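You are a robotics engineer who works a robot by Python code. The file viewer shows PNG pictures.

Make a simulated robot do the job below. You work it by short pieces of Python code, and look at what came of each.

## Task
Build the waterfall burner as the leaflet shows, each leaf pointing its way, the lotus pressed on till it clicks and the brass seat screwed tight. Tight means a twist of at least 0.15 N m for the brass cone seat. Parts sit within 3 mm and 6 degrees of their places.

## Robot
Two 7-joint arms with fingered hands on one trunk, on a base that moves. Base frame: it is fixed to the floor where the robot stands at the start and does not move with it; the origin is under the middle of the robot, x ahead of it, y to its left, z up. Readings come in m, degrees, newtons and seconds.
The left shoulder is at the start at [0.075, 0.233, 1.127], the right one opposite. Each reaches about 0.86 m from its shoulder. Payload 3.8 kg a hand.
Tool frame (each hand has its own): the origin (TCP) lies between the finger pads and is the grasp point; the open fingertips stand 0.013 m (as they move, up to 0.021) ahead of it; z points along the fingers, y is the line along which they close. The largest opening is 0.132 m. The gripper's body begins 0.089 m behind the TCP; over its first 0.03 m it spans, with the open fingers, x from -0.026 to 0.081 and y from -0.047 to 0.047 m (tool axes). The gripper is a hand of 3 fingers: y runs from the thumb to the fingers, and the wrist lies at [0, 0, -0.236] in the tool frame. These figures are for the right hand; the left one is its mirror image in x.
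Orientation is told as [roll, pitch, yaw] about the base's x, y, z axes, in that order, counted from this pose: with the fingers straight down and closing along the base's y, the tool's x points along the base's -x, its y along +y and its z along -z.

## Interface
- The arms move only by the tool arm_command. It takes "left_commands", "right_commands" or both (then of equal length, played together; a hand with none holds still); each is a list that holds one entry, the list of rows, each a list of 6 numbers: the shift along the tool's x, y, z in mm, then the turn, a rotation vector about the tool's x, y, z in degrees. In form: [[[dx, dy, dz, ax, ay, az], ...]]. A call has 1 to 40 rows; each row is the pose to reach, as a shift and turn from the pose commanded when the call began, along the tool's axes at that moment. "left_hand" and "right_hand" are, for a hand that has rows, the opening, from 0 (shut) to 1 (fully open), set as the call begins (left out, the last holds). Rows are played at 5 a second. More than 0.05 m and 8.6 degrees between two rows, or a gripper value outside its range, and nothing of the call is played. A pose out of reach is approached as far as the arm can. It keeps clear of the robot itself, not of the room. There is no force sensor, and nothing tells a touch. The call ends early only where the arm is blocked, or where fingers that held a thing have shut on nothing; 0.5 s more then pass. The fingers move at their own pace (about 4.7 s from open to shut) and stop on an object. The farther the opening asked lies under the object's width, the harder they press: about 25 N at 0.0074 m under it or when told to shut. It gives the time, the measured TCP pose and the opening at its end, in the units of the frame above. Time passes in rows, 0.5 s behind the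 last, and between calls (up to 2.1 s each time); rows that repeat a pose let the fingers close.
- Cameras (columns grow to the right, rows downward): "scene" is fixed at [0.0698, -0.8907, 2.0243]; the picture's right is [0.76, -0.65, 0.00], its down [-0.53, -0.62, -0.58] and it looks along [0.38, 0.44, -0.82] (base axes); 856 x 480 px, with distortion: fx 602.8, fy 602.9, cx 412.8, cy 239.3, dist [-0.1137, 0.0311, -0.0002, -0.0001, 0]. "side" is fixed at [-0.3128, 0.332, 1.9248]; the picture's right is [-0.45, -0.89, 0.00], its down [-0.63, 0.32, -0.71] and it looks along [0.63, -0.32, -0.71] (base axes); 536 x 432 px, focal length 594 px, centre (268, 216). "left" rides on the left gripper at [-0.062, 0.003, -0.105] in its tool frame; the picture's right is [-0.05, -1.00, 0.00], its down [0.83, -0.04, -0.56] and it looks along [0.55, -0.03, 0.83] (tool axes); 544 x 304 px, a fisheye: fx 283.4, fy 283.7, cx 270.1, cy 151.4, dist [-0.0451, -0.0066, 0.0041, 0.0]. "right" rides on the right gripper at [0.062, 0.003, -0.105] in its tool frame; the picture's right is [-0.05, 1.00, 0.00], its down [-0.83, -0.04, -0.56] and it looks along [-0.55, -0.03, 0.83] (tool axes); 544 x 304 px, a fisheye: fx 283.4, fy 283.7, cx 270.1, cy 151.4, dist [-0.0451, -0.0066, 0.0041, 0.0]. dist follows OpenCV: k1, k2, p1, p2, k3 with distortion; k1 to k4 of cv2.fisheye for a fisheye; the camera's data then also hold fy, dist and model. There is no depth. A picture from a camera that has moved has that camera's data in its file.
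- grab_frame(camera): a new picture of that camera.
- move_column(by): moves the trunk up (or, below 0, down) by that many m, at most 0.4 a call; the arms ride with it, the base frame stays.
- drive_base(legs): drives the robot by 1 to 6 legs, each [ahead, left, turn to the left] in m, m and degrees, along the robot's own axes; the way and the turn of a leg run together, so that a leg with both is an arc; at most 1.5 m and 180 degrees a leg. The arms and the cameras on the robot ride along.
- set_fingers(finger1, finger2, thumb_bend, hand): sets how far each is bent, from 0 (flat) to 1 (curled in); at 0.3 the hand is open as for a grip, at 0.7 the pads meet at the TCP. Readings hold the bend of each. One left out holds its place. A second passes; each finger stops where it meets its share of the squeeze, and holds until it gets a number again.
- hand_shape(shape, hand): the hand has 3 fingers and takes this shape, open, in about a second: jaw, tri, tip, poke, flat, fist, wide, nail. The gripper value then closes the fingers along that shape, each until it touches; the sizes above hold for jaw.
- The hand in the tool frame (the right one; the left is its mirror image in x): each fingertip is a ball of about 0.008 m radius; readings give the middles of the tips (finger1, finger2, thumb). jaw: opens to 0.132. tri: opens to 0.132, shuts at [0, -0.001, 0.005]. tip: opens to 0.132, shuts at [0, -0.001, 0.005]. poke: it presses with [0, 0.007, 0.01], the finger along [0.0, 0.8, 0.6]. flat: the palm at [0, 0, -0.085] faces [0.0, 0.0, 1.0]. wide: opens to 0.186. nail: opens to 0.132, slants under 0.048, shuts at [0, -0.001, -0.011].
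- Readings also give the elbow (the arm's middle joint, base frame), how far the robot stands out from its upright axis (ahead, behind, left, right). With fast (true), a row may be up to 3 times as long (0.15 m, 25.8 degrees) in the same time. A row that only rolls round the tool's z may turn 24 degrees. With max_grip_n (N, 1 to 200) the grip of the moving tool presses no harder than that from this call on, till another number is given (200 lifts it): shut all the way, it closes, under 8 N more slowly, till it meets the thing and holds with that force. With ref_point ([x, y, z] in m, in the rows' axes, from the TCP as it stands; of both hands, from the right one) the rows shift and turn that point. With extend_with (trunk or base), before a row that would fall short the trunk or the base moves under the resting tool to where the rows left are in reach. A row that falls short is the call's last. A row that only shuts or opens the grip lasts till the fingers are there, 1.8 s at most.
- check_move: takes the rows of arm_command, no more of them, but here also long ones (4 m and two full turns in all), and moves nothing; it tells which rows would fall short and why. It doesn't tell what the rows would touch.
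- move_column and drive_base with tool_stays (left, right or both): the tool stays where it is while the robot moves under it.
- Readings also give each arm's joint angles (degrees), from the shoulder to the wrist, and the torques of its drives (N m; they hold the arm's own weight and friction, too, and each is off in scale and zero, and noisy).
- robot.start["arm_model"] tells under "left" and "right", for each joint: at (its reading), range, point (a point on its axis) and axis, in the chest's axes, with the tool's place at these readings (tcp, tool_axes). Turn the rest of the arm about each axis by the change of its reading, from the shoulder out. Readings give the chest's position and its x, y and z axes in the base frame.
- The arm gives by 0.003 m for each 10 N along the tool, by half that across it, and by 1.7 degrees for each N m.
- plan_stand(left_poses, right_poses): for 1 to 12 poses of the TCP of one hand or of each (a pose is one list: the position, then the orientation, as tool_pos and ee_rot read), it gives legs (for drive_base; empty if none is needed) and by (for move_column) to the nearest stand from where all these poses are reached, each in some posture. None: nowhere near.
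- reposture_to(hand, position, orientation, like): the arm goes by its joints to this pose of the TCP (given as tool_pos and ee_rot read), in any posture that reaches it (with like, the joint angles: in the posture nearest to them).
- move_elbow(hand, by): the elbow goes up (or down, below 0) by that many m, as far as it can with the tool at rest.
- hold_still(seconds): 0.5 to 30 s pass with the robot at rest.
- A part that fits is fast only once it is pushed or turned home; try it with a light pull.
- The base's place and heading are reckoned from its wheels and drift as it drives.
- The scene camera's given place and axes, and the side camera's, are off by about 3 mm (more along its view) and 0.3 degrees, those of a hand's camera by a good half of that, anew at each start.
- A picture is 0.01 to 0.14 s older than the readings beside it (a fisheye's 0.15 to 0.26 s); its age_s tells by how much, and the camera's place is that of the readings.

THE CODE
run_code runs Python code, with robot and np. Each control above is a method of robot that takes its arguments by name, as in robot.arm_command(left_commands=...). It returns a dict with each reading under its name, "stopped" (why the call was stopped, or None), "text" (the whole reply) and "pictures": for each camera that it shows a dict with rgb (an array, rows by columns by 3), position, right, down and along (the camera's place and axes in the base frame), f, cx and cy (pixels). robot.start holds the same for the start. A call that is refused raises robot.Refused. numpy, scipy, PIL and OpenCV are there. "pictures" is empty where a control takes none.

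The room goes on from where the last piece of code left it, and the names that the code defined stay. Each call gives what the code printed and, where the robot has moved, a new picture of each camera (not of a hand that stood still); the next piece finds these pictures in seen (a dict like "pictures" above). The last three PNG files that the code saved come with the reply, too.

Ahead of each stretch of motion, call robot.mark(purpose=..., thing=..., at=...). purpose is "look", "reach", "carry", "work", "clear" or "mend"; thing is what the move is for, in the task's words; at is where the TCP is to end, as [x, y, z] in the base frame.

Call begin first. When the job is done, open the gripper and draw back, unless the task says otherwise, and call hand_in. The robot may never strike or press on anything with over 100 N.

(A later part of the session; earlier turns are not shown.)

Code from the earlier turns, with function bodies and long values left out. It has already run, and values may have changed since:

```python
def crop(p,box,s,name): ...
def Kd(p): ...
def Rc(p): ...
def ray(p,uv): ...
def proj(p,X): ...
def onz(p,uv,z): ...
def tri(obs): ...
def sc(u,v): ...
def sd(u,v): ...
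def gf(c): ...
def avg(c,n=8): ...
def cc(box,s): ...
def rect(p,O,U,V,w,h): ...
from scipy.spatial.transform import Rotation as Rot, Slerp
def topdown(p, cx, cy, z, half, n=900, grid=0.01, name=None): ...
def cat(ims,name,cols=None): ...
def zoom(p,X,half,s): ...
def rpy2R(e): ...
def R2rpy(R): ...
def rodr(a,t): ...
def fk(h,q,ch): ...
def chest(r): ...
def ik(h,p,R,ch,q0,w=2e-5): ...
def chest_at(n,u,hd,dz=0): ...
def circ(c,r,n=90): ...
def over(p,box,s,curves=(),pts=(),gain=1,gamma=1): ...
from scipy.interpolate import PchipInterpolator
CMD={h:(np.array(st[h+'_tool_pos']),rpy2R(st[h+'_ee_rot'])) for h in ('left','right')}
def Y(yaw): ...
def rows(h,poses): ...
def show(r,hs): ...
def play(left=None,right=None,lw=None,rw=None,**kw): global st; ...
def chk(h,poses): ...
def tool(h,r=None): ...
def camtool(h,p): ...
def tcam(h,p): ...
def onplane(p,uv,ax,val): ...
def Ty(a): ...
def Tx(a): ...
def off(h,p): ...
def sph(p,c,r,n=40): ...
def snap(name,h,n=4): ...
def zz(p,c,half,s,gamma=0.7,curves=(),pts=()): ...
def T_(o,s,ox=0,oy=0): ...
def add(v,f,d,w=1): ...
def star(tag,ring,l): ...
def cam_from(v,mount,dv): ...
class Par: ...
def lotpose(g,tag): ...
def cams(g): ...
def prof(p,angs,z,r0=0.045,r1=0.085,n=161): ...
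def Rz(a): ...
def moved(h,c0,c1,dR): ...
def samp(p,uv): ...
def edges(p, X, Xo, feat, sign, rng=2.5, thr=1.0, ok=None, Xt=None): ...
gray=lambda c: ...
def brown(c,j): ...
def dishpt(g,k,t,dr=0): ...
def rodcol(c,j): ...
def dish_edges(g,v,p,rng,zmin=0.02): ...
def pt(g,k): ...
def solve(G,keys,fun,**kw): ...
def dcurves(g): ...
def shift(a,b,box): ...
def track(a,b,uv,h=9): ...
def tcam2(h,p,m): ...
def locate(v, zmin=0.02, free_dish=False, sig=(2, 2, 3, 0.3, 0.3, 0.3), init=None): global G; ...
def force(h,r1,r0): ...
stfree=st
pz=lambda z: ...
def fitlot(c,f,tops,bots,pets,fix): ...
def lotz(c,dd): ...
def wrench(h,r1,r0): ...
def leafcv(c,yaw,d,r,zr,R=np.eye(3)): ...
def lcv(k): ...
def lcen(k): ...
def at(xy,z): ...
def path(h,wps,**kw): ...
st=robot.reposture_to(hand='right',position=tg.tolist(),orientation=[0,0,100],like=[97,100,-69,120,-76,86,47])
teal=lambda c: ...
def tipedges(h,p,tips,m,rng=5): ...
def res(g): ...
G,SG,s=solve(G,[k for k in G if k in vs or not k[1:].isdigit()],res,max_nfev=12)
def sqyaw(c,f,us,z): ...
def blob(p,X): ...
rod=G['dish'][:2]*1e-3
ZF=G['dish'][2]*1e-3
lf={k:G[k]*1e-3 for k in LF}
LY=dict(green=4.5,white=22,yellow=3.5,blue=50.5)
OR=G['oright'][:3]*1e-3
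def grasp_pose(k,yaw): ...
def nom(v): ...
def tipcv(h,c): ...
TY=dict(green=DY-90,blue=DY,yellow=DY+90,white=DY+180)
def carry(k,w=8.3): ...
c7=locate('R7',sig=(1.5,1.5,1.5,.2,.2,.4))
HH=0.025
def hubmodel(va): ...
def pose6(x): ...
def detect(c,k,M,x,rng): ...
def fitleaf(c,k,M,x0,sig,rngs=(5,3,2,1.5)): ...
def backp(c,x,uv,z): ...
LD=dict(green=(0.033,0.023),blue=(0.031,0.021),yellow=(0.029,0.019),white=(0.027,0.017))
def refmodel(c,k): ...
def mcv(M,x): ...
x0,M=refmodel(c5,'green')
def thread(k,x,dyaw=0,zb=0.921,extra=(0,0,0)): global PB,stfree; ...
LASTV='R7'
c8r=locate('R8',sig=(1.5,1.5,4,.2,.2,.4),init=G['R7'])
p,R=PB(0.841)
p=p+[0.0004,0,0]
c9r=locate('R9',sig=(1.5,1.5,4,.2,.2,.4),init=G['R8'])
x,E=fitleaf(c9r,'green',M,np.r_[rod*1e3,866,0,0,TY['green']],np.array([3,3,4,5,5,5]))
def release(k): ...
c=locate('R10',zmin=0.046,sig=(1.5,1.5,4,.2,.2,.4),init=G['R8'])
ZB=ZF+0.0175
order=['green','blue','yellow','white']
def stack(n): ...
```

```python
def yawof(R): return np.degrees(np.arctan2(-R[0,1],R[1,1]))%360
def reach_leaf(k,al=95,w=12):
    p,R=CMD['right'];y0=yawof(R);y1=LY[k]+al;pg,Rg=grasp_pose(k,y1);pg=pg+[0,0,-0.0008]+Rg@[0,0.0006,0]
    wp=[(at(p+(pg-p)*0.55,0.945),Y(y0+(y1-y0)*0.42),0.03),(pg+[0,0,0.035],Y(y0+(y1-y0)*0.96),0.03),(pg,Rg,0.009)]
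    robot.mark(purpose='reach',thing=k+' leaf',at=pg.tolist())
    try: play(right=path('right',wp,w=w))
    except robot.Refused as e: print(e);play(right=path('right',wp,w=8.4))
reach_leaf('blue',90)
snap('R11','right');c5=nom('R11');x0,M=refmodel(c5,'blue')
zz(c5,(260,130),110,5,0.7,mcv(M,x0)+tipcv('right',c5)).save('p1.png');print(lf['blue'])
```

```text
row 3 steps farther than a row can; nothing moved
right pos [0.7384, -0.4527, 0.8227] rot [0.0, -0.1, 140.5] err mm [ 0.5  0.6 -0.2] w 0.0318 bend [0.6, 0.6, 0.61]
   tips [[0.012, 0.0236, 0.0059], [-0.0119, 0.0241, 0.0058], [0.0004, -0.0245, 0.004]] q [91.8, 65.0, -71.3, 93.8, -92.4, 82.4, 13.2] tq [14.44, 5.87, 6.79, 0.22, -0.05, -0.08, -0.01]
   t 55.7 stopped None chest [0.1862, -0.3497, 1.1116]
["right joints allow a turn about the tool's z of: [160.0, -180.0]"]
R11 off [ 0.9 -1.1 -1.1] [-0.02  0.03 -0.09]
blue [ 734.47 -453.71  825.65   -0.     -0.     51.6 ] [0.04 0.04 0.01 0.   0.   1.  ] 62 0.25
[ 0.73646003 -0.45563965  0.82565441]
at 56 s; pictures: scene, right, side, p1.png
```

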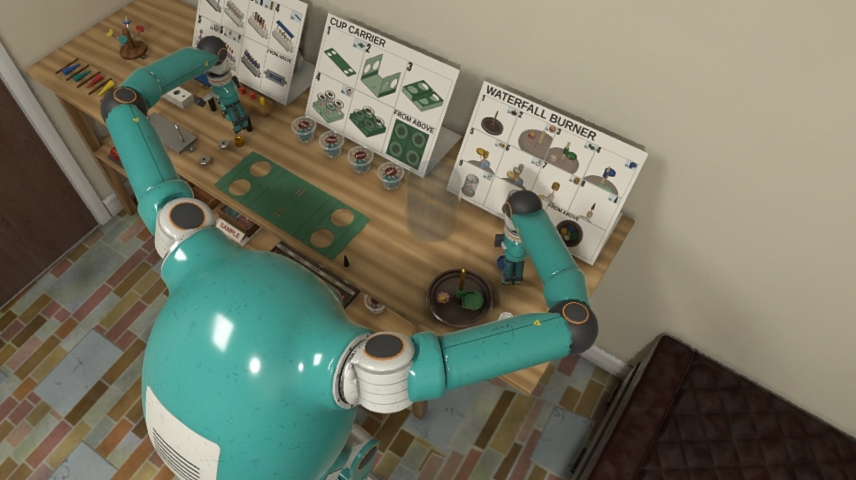

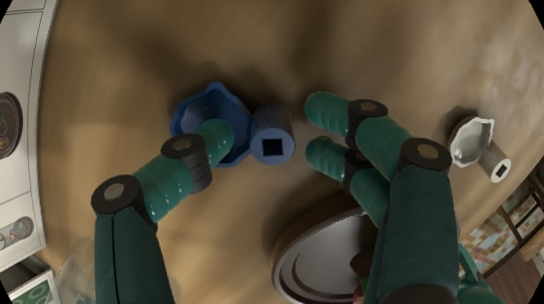

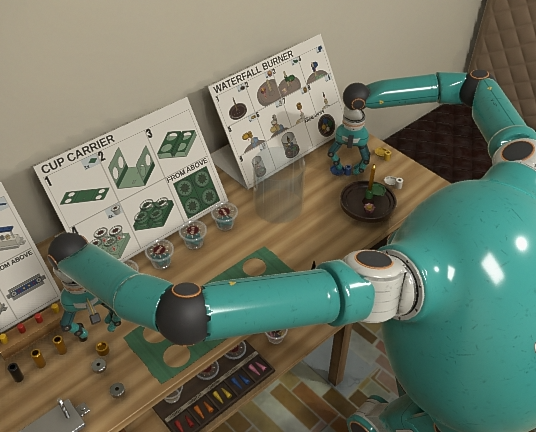

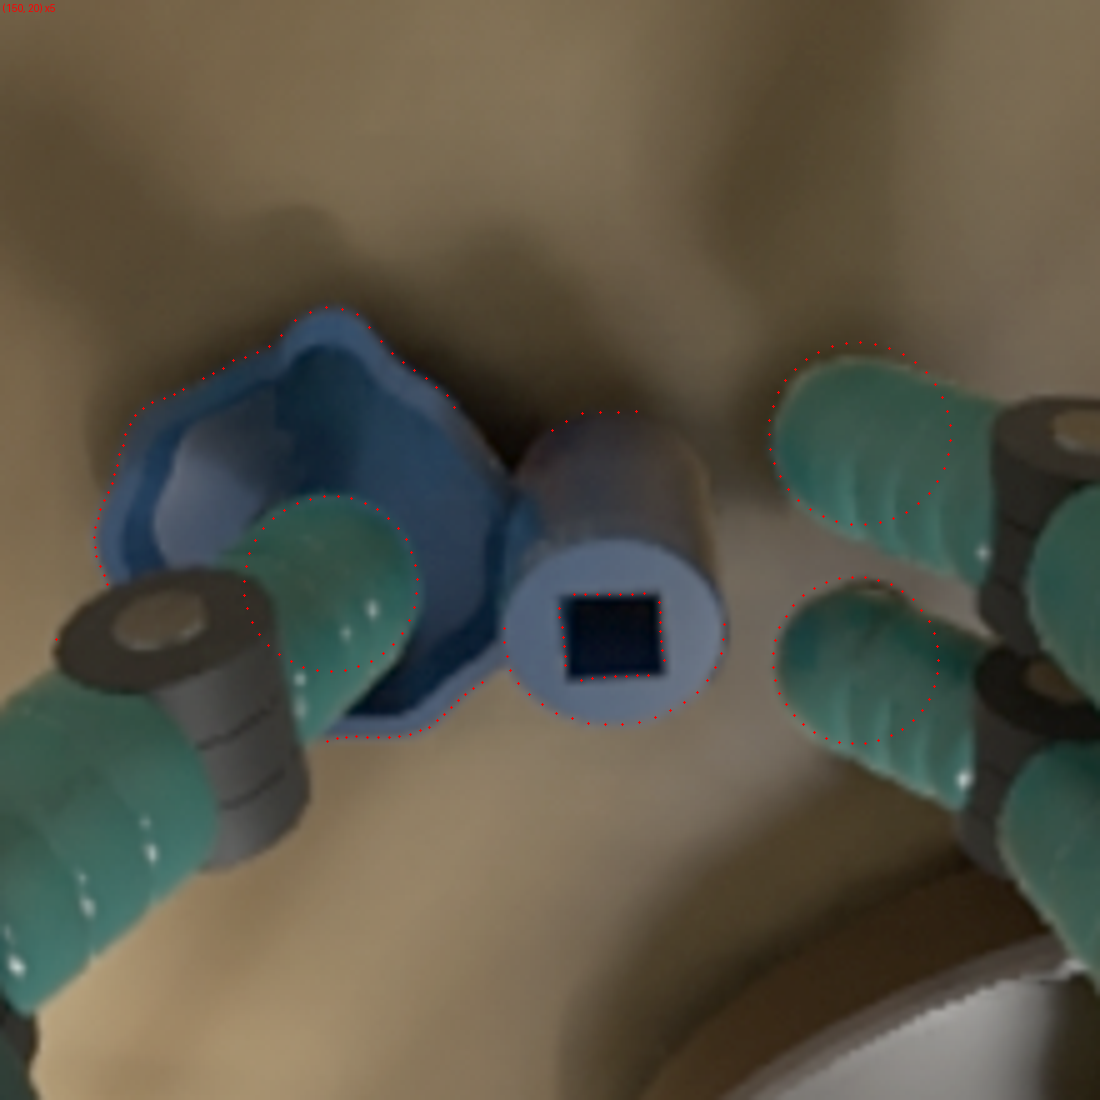

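```python
def grip_leaf(k,x0,c5):
    p,R=CMD['right'];uv=proj(c5,x0[:3]*1e-3);d=x0[:3]*1e-3-onz(c5,(275.0,145.5),x0[2]*1e-3);print('hub px',uv.round(1),'shift',(d*1e3).round(1))
    p=p+d;robot.mark(purpose='reach',thing=k+' leaf',at=p.tolist())
    play(right=[(p,R)]*5,rw=0,max_grip_n=10)
    lf[k]=x0[:3]*1e-3;LY[k]=x0[5]
grip_leaf('blue',x0,c5)
assert 0.008<st['right_width']<0.018
carry('blue')
snap('R12','right');LASTV='R12';c=locate(LASTV,zmin=0.046,sig=(1.5,1.5,1.5,.2,.2,.4))
x,E=fitleaf(c,'blue',M,np.r_[rod*1e3+G[LASTV][:2],993,0,0,TY['blue']],np.array([3,3,2,5,5,5]))
t,R=pose6(x);print('bottom',(t-HH*R[:,2])*1e3,'rod',rod*1e3)
def rodtop(): 
    sq=np.array([dishpt(G,10+k,np.array([0.1175]))[0] for k in (0,1,2,3,0)]);return [np.linspace(sq[i],sq[i+1],6) for i in range(4)]
cat([zz(c,(250,110),85,6,0.7,mcv(M,x)+rodtop()+dcurves(G)[:4]),zz(c,(274,90),22,12,0.7,rodtop()),zz(c7,(274,90),22,12,0.7,rodtop())],'p1.png')
```

```text
hub px [272.  146.5] shift [0.5 1.3 0. ]
right pos [0.7386, -0.4538, 0.8249] rot [0.0, -0.1, 140.5] err mm [ 0.2 -1.8  2. ] w 0.0113 bend [0.69, 0.66, 0.66]
   tips [[0.0119, 0.0107, 0.0059], [-0.0119, 0.0147, 0.0057], [0.0, -0.0136, 0.0048]] q [91.9, 64.9, -71.2, 93.6, -92.4, 82.5, 13.2] tq [14.7, 5.74, 6.71, 0.16, -0.04, -0.05, -0.02]
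   t 57.1 stopped None chest [0.1863, -0.3497, 1.1116]
["right joints allow a turn about the tool's z of: [160.0, -180.0]"]
right pos [0.6062, -0.4345, 0.9906] rot [0.1, 0.2, 103.3] err mm [0.7 1.  0.3] w 0.0106 bend [0.69, 0.66, 0.67]
   tips [[0.0119, 0.0098, 0.005], [-0.0119, 0.0147, 0.0057], [-0.0002, -0.013, 0.0038]] q [107.6, 74.3, -62.9, 120.8, -74.1, 96.5, 73.8] tq [11.64, 3.31, 6.07, -1.75, 0.11, 0.05, -0.08]
   t 59.7 stopped None chest [0.1867, -0.3489, 1.112]
["right joints allow a turn about the tool's z of: [100.0, -250.0]"]
R12 off [-0.2  0.8 -1.2] [-0.29  0.14  0.08]
R12 dev [ 2.02 -1.86 -1.54 -0.1  -0.07  0.  ] sd [0.64 0.71 0.21 0.22 0.19 0.4 ] n 126 med 0.13
blue [ 6.0395e+02 -4.3611e+02  9.9169e+02 -2.2200e+00 -8.8000e-01  1.1500e+01] [0.04 0.15 0.22 0.35 0.2  0.19] 107 0.16
bottom [ 604.33487442 -437.07790837  966.70992409] rod [ 602.04322644 -435.12642517]
at 60 s; pictures: scene, right, side
```

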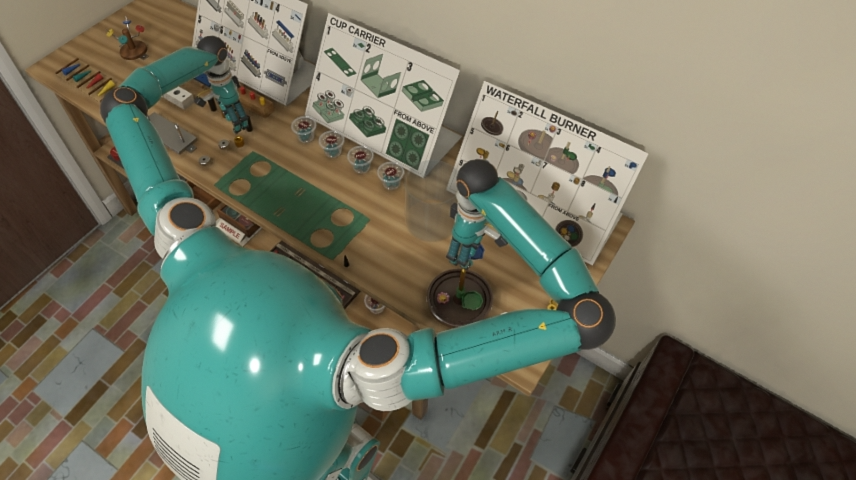

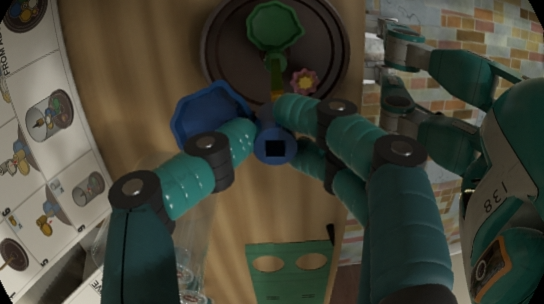

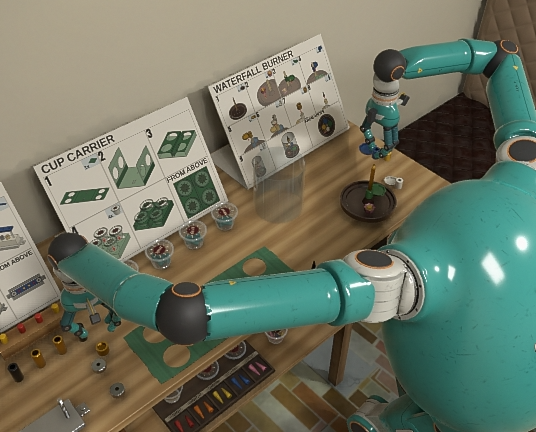

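View /workdir/runs/start0/p1.png

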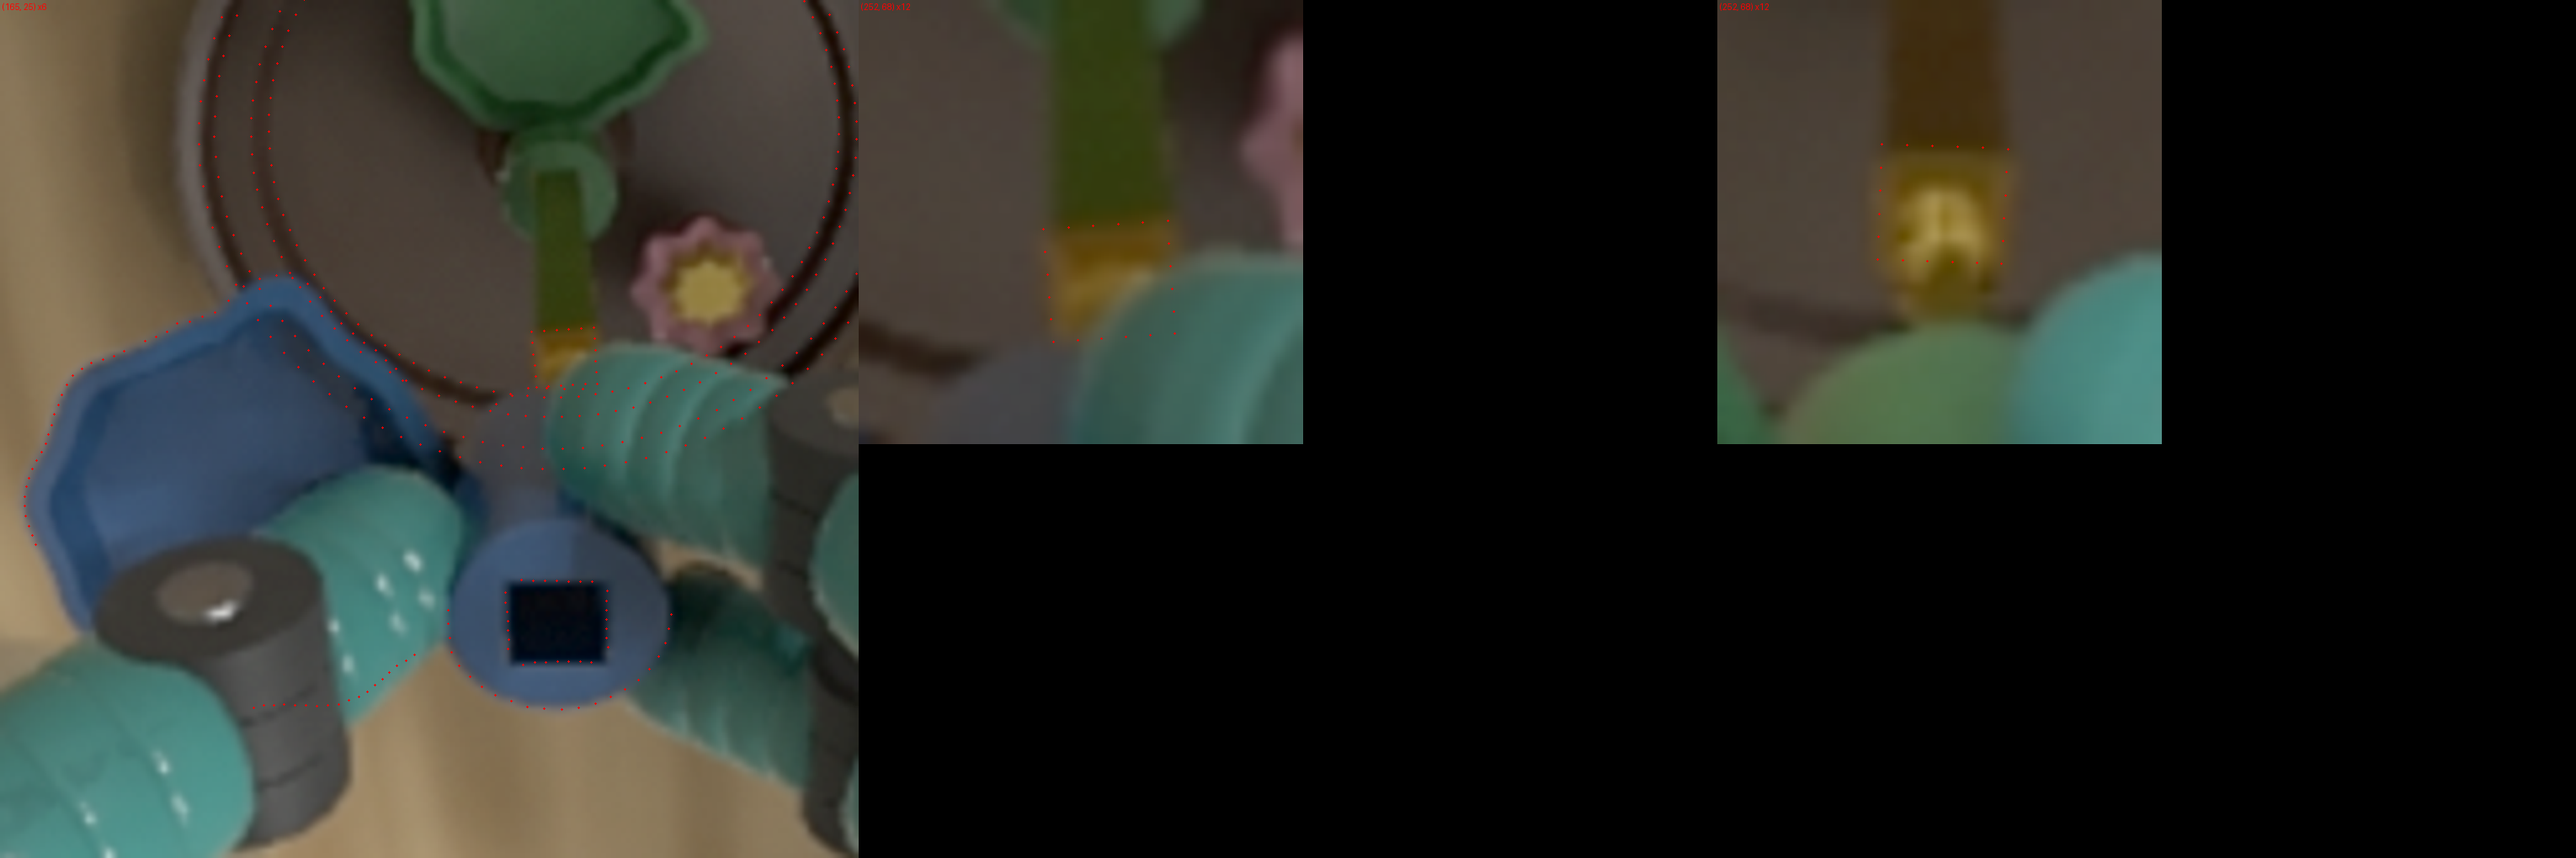

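```python
def path0(h,wps,v=0.03,w=8.0,ease=True,n=None,hold=0,tail=True):
    ps=[CMD[h][0]]+[np.array(a[0],float) for a in wps];Rs=[CMD[h][1]]+[a[1] for a in wps]
    s=[0]
    for i in range(1,len(ps)):
        vi=wps[i-1][2] if len(wps[i-1])>2 else v
        s.append(s[-1]+max(np.linalg.norm(ps[i]-ps[i-1])/vi,np.degrees(Rot.from_matrix(Rs[i-1].T@Rs[i]).magnitude())/w,1e-3))
    s=np.array(s);N=n or int(np.ceil(s[-1]+(2 if ease and s[-1]>2 else 0)))
    wt=np.ones(N)
    if ease and N>=5: wt[[0,-1]]=1/3;wt[[1,-2]]=2/3
    if tail==2: wt=np.r_[wt,0.04,0.003]
    elif tail: wt=np.r_[wt,0.02]
    t=np.minimum(np.cumsum(wt)/wt.sum()*s[-1],s[-1])
    pp=PchipInterpolator(s,np.array(ps))(t);RR=Slerp(s,Rot.from_matrix(np.array(Rs)))(t).as_matrix()
    o=list(zip(pp,RR)); return o+[o[-1]]*hold
def carry(k,w=8.3):
    p,R=CMD['right'];da=TY[k]-LY[k];tg=moved('right',lf[k]-OR,at(rod,0.993)-OR,Rz(da))
    mid=p+(tg[0]-p)*0.5;mid[2]=0.985
    wp=[(p+[0,0,0.03],Rz(da*0.04)@R,0.015),(mid,Rz(da*0.62)@R,0.035),(tg[0],tg[1],0.03)]
    robot.mark(purpose='carry',thing=k+' leaf',at=tg[0].tolist())
    play(right=path('right',wp,w=w,tail=2))
def rodcol(c,j):
    a,b=c[max(j-8,0)],c[min(j+8,len(c)-1)]
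    if a[2]/a[0]>b[2]/b[0]:a,b=b,a
    return a[2]/a[0]<0.25 and b[0]>b[1]*1.05
NP=[10]
def fn(): NP[0]+=1;return 'q%d.png'%NP[0]
def measure(k,v):
    global LASTV,x,c
    snap(v,'right');LASTV=v;c=locate(v,zmin=0.021+0.025*order.index(k),sig=(2,2,2,.1,.1,.4))
    x,E=fitleaf(c,k,M,np.r_[rod*1e3+G[v][:2],993,0,0,TY[k]],np.array([3,3,2,5,5,5]))
    t,R=pose6(x);print('bottom',(t-HH*R[:,2])*1e3,'rod',rod*1e3)
    zz(c,(250,110),85,6,0.7,mcv(M,x)+rodtop()+dcurves(G)[:4]).save(fn())
st=robot.hold_still(seconds=0.5);measure('blue','R13')
```

```text
R13 off [ 0.5 -0.2 -2.1] [-0.39  0.14  0.23]
R13 dev [-0.14 -1.52 -1.84 -0.01  0.01  0.  ] sd [0.32 0.34 0.19 0.1  0.1  0.4 ] n 127 med 0.09
blue [ 6.0178e+02 -4.3578e+02  9.9141e+02 -2.3500e+00 -8.2000e-01  1.1500e+01] [0.04 0.14 0.21 0.3  0.2  0.18] 106 0.15
bottom [ 602.13901957 -436.80519207  966.43784195] rod [ 602.04322644 -435.12642517]
at 60 s; pictures: scene, side, q11.png
```

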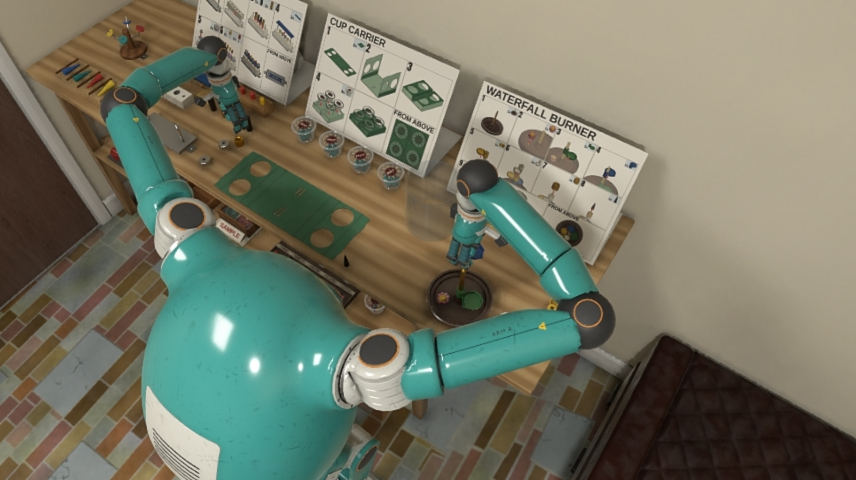

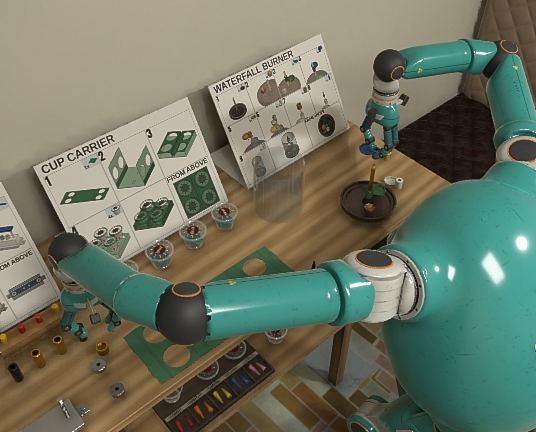

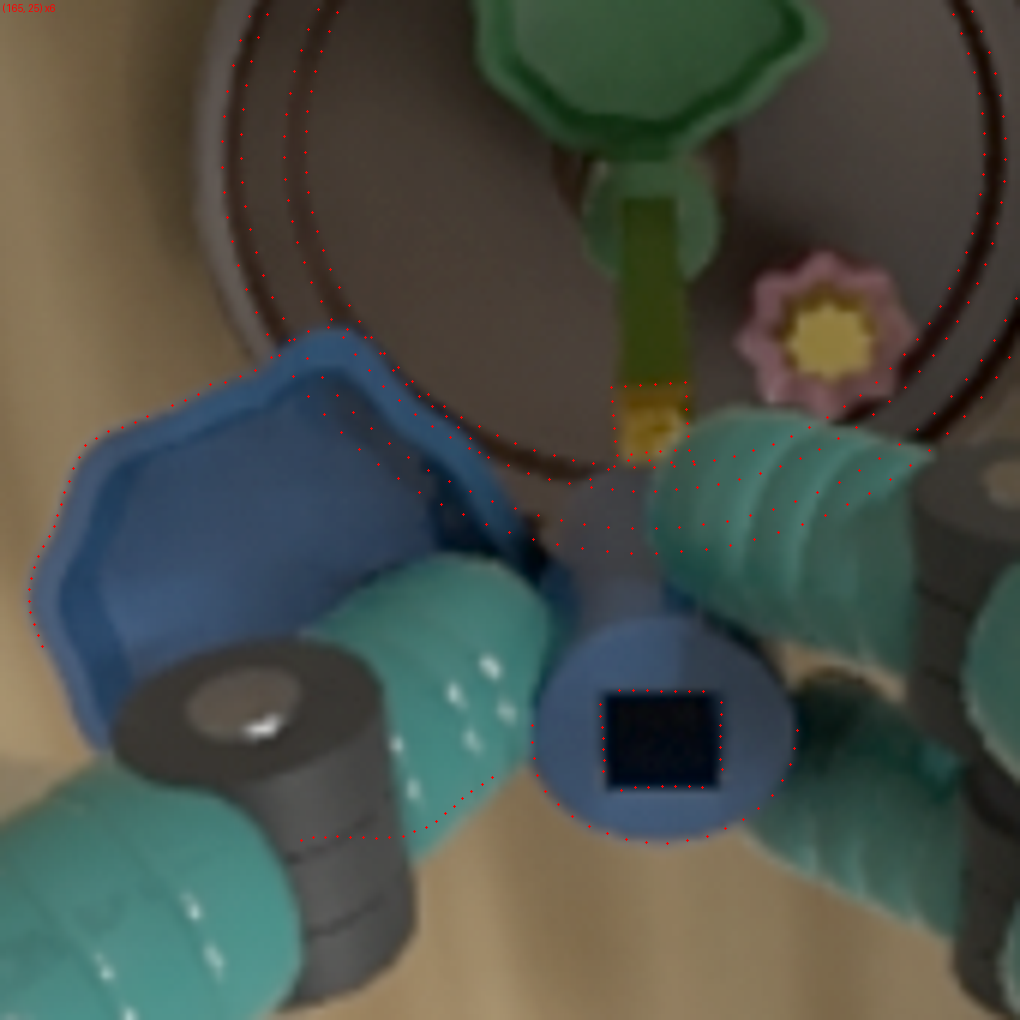

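```python
def check_thread(k,v,zt=946):
    global x,c
    snap(v,'right');c=locate(v,zmin=0.021+0.025*order.index(k),sig=(2,2,5,.15,.15,.4),init=G[LASTV])
    x,E=fitleaf(c,k,M,np.r_[rod*1e3,zt,0,0,TY[k]],np.array([3,3,4,5,5,5]));print(force('right',st,stfree))
    zz(c,(250,120),85,5,0.7,mcv(M,x)).save(fn())
tx=CMD['right'][1][:,0]*[1,1,0]
thread('blue',x,0.3,extra=0.0006*tx);check_thread('blue','R14')
```

```text
right pos [0.6059, -0.4359, 0.9442] rot [0.1, -2.3, 106.3] err mm [-0.1 -0.7 -0.5] w 0.0106 bend [0.69, 0.66, 0.67]
   tips [[0.0119, 0.0098, 0.005], [-0.0119, 0.0147, 0.0057], [-0.0002, -0.013, 0.0038]] q [102.0, 75.5, -65.1, 123.0, -78.6, 89.7, 69.6] tq [11.18, 4.98, 6.22, -2.08, -0.49, 0.19, -0.02]
   t 63.0 stopped None chest [0.1864, -0.3488, 1.1125]
["right joints allow a turn about the tool's z of: [100.0, -240.0]"]
F [-1.9   5.08  0.48 -0.99  0.03  0.02]
R14 off [-0.5  0.5  0.2] [-0.23 -0.    0.07]
code21:23: RuntimeWarning: divide by zero encountered in divide
  c=c[max(j-10,0):j+11];return np.all(c[:,0]>c[:,1]*1.08)&np.all(c[:,0]<125)&(np.mean(c[:,2]/c[:,0])>0.45)
R14 dev [ 0.43 -1.65  0.14 -0.01  0.03  0.  ] sd [0.36 0.37 0.18 0.15 0.14 0.4 ] n 108 med 0.1
blue [ 603.09 -436.86  949.08    2.61    2.28   15.37] [0.06 0.19 0.24 0.37 0.22 0.22] 108 0.17
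[-2.1  1.1  0. ]
at 63 s; pictures: scene, right, side, q12.png
```

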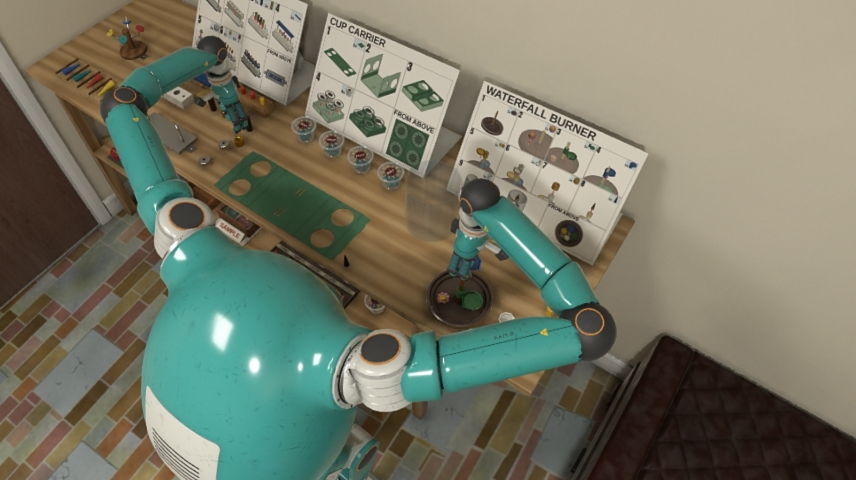

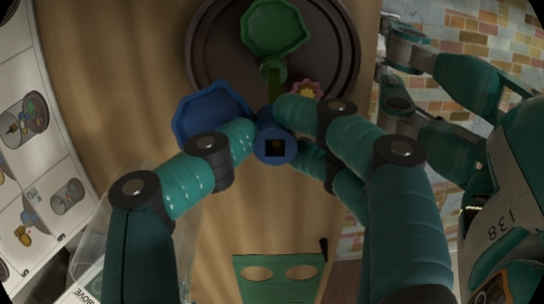

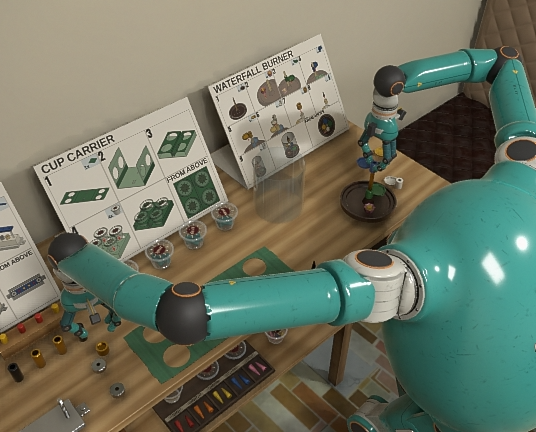

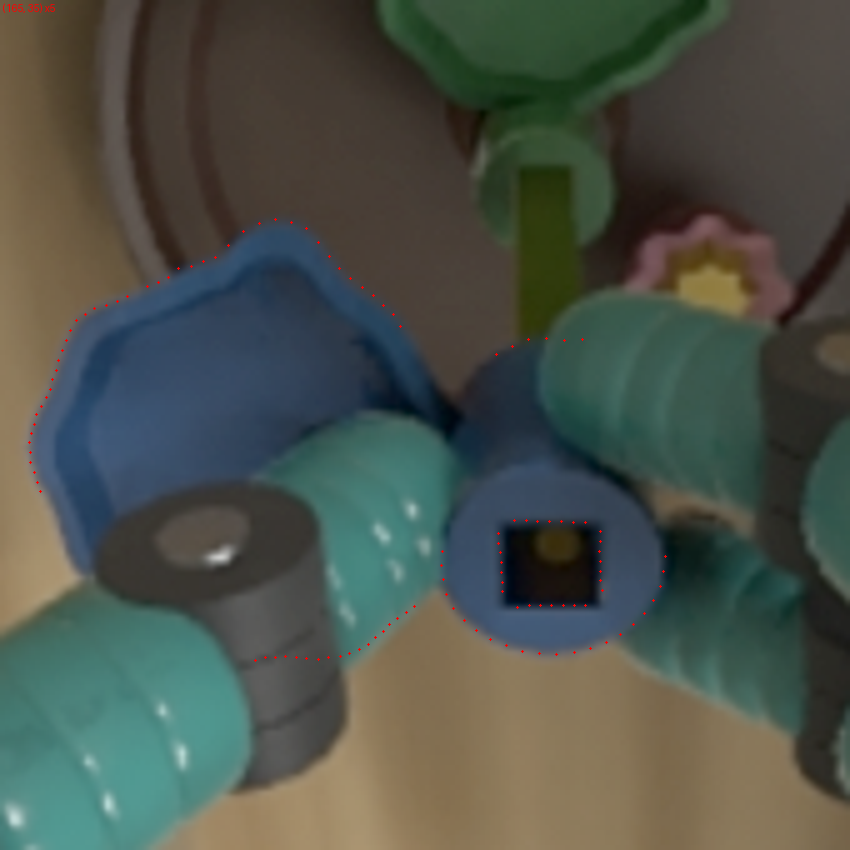

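```python
t,R=pose6(x);dv=G['R14'][:3]*1e-3+OR
p1,R1_=moved('right',t-dv,t-dv+[-0.0008,0.001,0],Rz(-0.5)@Rot.from_rotvec([-1.4,-1.1,0],degrees=True).as_matrix())
robot.mark(purpose='carry',thing='blue leaf',at=(p1-[0,0,0.022]).tolist())
play(right=path('right',[(p1-[0,0,0.001],R1_,0.002),(p1-[0,0,0.022],R1_,0.005)],ease=False))
check_thread('blue','R15',927);print(wrench('right',st,stfree))
```

```text
right pos [0.6064, -0.4347, 0.9233] rot [-0.6, -0.9, 105.6] err mm [ 1.1 -0.4  0.5] w 0.0105 bend [0.69, 0.66, 0.67]
   tips [[0.0119, 0.0098, 0.005], [-0.0119, 0.0147, 0.0057], [-0.0002, -0.013, 0.0038]] q [100.1, 74.3, -66.6, 124.3, -82.7, 88.5, 71.8] tq [11.65, 3.95, 6.2, -1.08, -0.35, -0.13, 0.05]
   t 64.3 stopped None chest [0.1863, -0.3488, 1.1125]
["right joints allow a turn about the tool's z of: [100.0, -240.0]"]
R15 off [ 0.4  0.3 -1.2] [ 0.22 -0.11 -0.15]
R15 dev [ 0.95 -1.19  3.75  0.02 -0.01  0.  ] sd [0.3  0.32 0.19 0.15 0.14 0.4 ] n 98 med 0.11
blue [ 6.0253e+02 -4.3564e+02  9.3101e+02  6.9000e-01  9.8000e-01  1.5160e+01] [0.06 0.17 0.26 0.34 0.23 0.22] 101 0.21
[-1.4 -0.5  1. ]
[ 1.39  2.85  1.23 -0.8   0.7   0.08]
at 64 s; pictures: scene, right, side, q13.png
```

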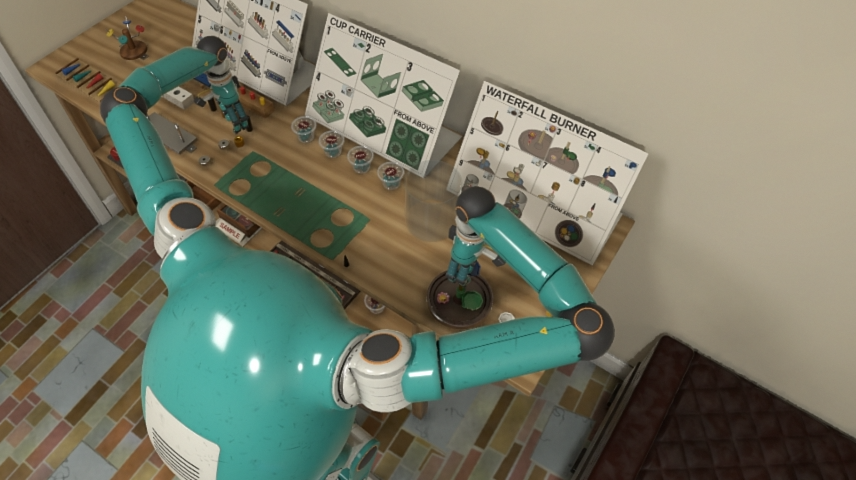

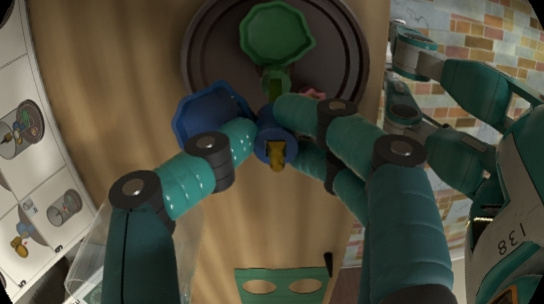

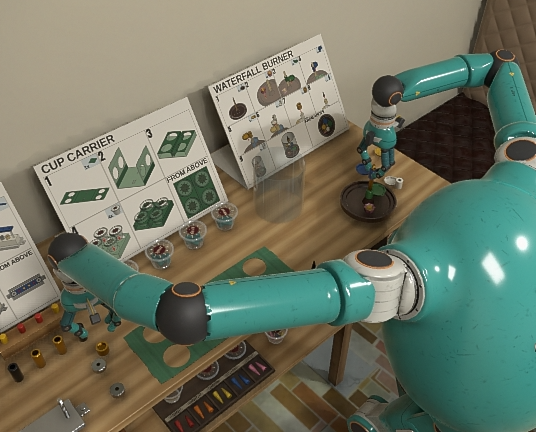

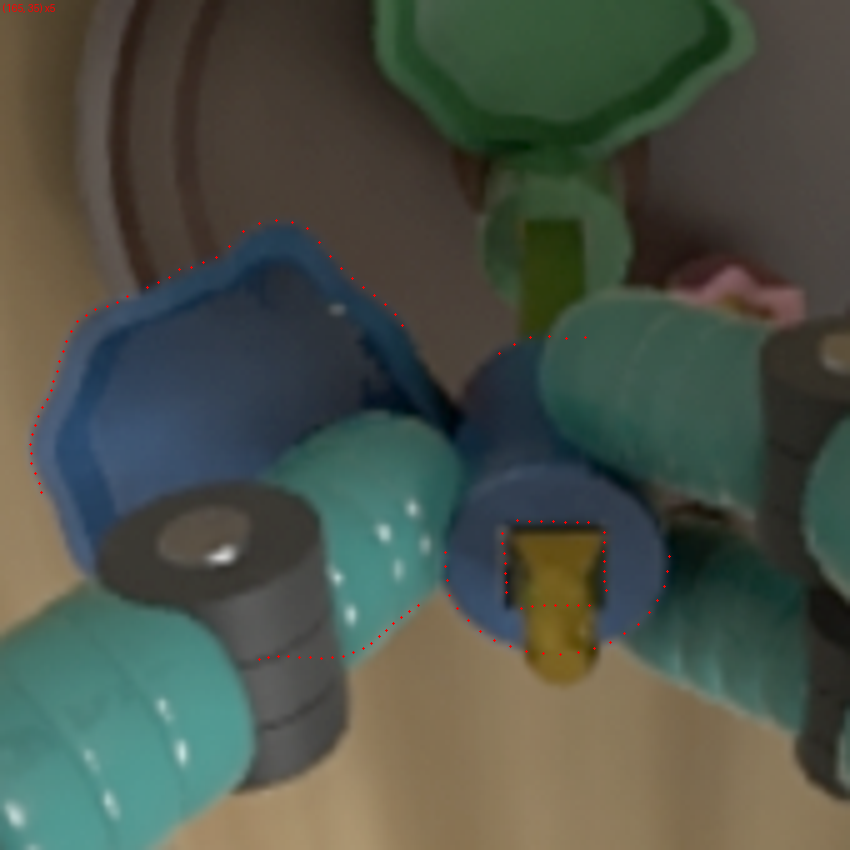

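```python
p,R=CMD['right'];p=p+[-0.0004,0,-0.0465]
robot.mark(purpose='carry',thing='blue leaf',at=p.tolist())
play(right=path('right',[(p,R)],v=0.01));F=force('right',st,stfree);print('F',F)
snap('R16','right');c=locate('R16',zmin=0.07,sig=(2,2,5,.15,.15,.4),init=G['R13']);x,E=fitleaf(c,'blue',M,np.r_[rod*1e3,880,0,0,TY['blue']],np.array([3,3,4,5,5,5]))
release('blue')
snap('R17','right');c=locate('R17',zmin=0.07,sig=(2,2,5,.15,.15,.4),init=G['R13']+[0,0,-2,0,0,0])
cat([over(c,(170,0,370,160),5,stack(2),gamma=0.7),over(gf('side'),(335,150,405,230),10,gamma=0.8)],fn())
```

```text
right pos [0.6044, -0.4331, 0.8792] rot [-0.7, -1.1, 105.6] err mm [-0.5  1.2  2.9] w 0.0107 bend [0.69, 0.66, 0.67]
   tips [[0.0119, 0.0098, 0.005], [-0.0119, 0.0147, 0.0057], [-0.0002, -0.013, 0.0038]] q [95.1, 72.7, -69.0, 124.9, -89.1, 84.7, 72.4] tq [10.08, 4.94, 4.9, 0.1, 0.25, 0.0, 0.02]
   t 66.1 stopped None chest [0.1862, -0.3495, 1.1139]
["right joints allow a turn about the tool's z of: [100.0, -240.0]"]
F [1.3 0.1 3.3]
R16 off [-0.2  0.5  2.2] [ 0.24 -0.17  0.03]
R16 dev [ 1.08 -0.62  1.34  0.09  0.01  0.  ] sd [0.21 0.23 0.17 0.17 0.14 0.4 ] n 63 med 0.11
blue [ 6.0213e+02 -4.3406e+02  8.8132e+02 -8.7000e-01 -2.6000e-01  1.3580e+01] [0.08 0.24 0.3  0.57 0.28 0.25] 79 0.24
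right pos [0.605, -0.434, 0.9674] rot [-0.3, -0.9, 105.7] err mm [ 0.1  0.3 -0.6] w 0.0332 bend [0.61, 0.6, 0.6]
   tips [[0.0117, 0.0235, 0.0052], [-0.012, 0.0245, 0.0051], [0.0006, -0.0242, 0.0032]] q [105.2, 74.9, -64.1, 122.5, -76.5, 93.0, 71.3] tq [12.58, 3.57, 6.33, -1.34, 0.1, 0.1, 0.01]
   t 69.0 stopped None chest [0.1857, -0.3489, 1.1116]
["right joints allow a turn about the tool's z of: [100.0, -240.0]"]
R17 off [-0.3 -1.4 -2.4] [-0.2   0.2  -0.01]
code21:23: RuntimeWarning: invalid value encountered in divide
  c=c[max(j-10,0):j+11];return np.all(c[:,0]>c[:,1]*1.08)&np.all(c[:,0]<125)&(np.mean(c[:,2]/c[:,0])>0.45)
R17 dev [ 0.41 -1.38 -1.38 -0.   -0.    0.  ] sd [0.4  0.42 0.18 0.14 0.14 0.4 ] n 130 med 0.11
at 69 s; pictures: scene, right, side, q14.png
```

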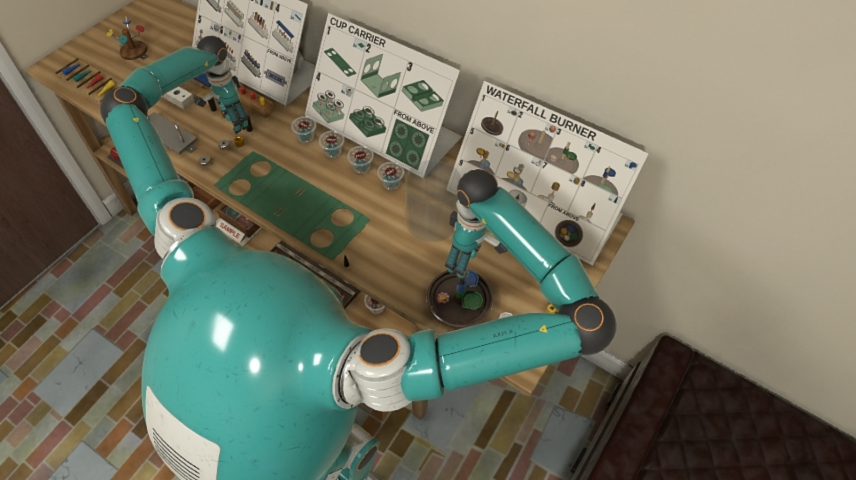

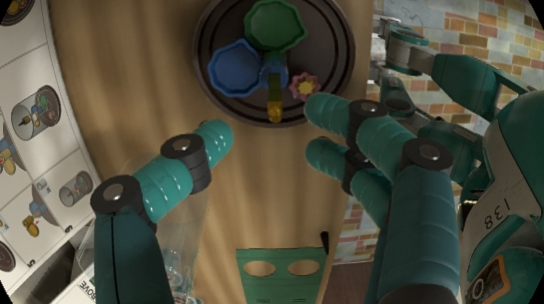

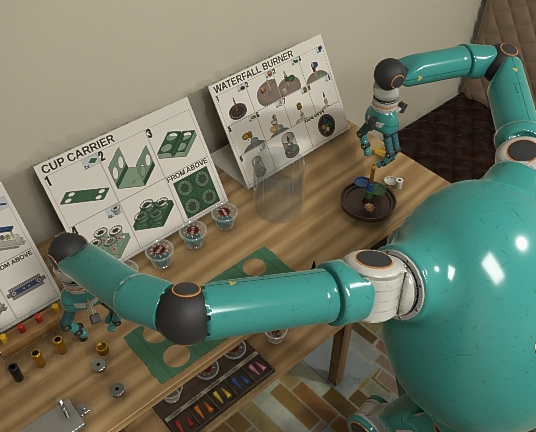

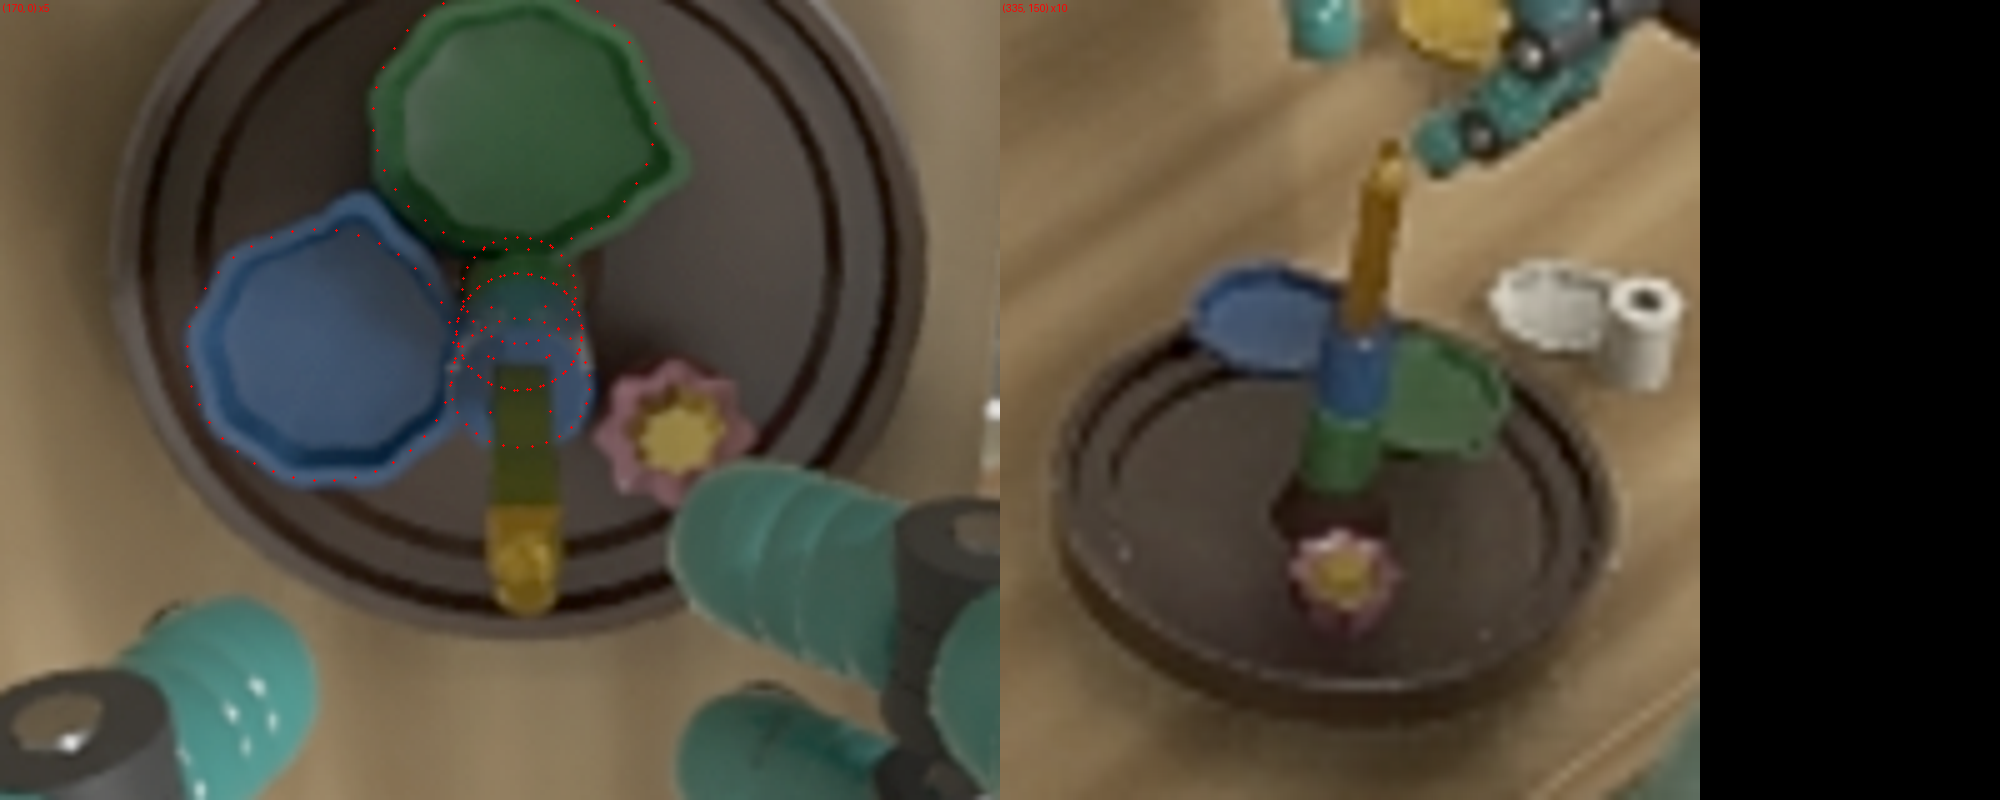

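```python
np.seterr(all='ignore')
def reach_leaf(k,al=90):
    p,R=CMD['right'];y0=yawof(R);y1=LY[k]+al;pg,Rg=grasp_pose(k,y1);pg=pg+[0,0,-0.0003]+Rg@[-0.001,0.0,0]
    wp=[(at(p+(pg-p)*0.6,0.95),Y(y0+(y1-y0)*0.45),0.032),(pg+[0,0,0.035],Y(y0+(y1-y0)*0.96),0.03),(pg,Rg,0.009)]
    robot.mark(purpose='reach',thing=k+' leaf',at=pg.tolist())
    play(right=path('right',wp,w=8.4,tail=2))
reach_leaf('yellow')
snap('R18','right');c5=nom('R18');x0,M=refmodel(c5,'yellow')
zz(c5,(260,130),100,4,0.7,mcv(M,x0)+tipcv('right',c5)).save(fn());print(lf['yellow'],proj(c5,x0[:3]*1e-3))
```

```text
right pos [0.7405, -0.5921, 0.8251] rot [-0.1, -0.2, 93.6] err mm [-0.3 -0.2  1.2] w 0.0332 bend [0.61, 0.6, 0.6]
   tips [[0.0117, 0.0235, 0.0052], [-0.012, 0.0245, 0.0051], [0.0006, -0.0242, 0.0032]] q [84.7, 82.9, -70.6, 96.5, -87.9, 76.8, 44.3] tq [12.04, 8.17, 6.59, -0.32, 0.02, 0.01, 0.0]
   t 72.3 stopped None chest [0.1863, -0.3478, 1.1138]
["right joints allow a turn about the tool's z of: [120.0, -210.0]"]
R18 off [ 0.7 -0.3  0.9] [0.12 0.05 0.18]
yellow [ 737.02 -592.56  826.13   -0.     -0.      2.06] [0.04 0.06 0.01 0.   0.   1.27] 68 0.48
[ 0.73835347 -0.59432754  0.82613562] [276.50968363 141.91690564]
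at 72 s; pictures: scene, right, side, q15.png
```

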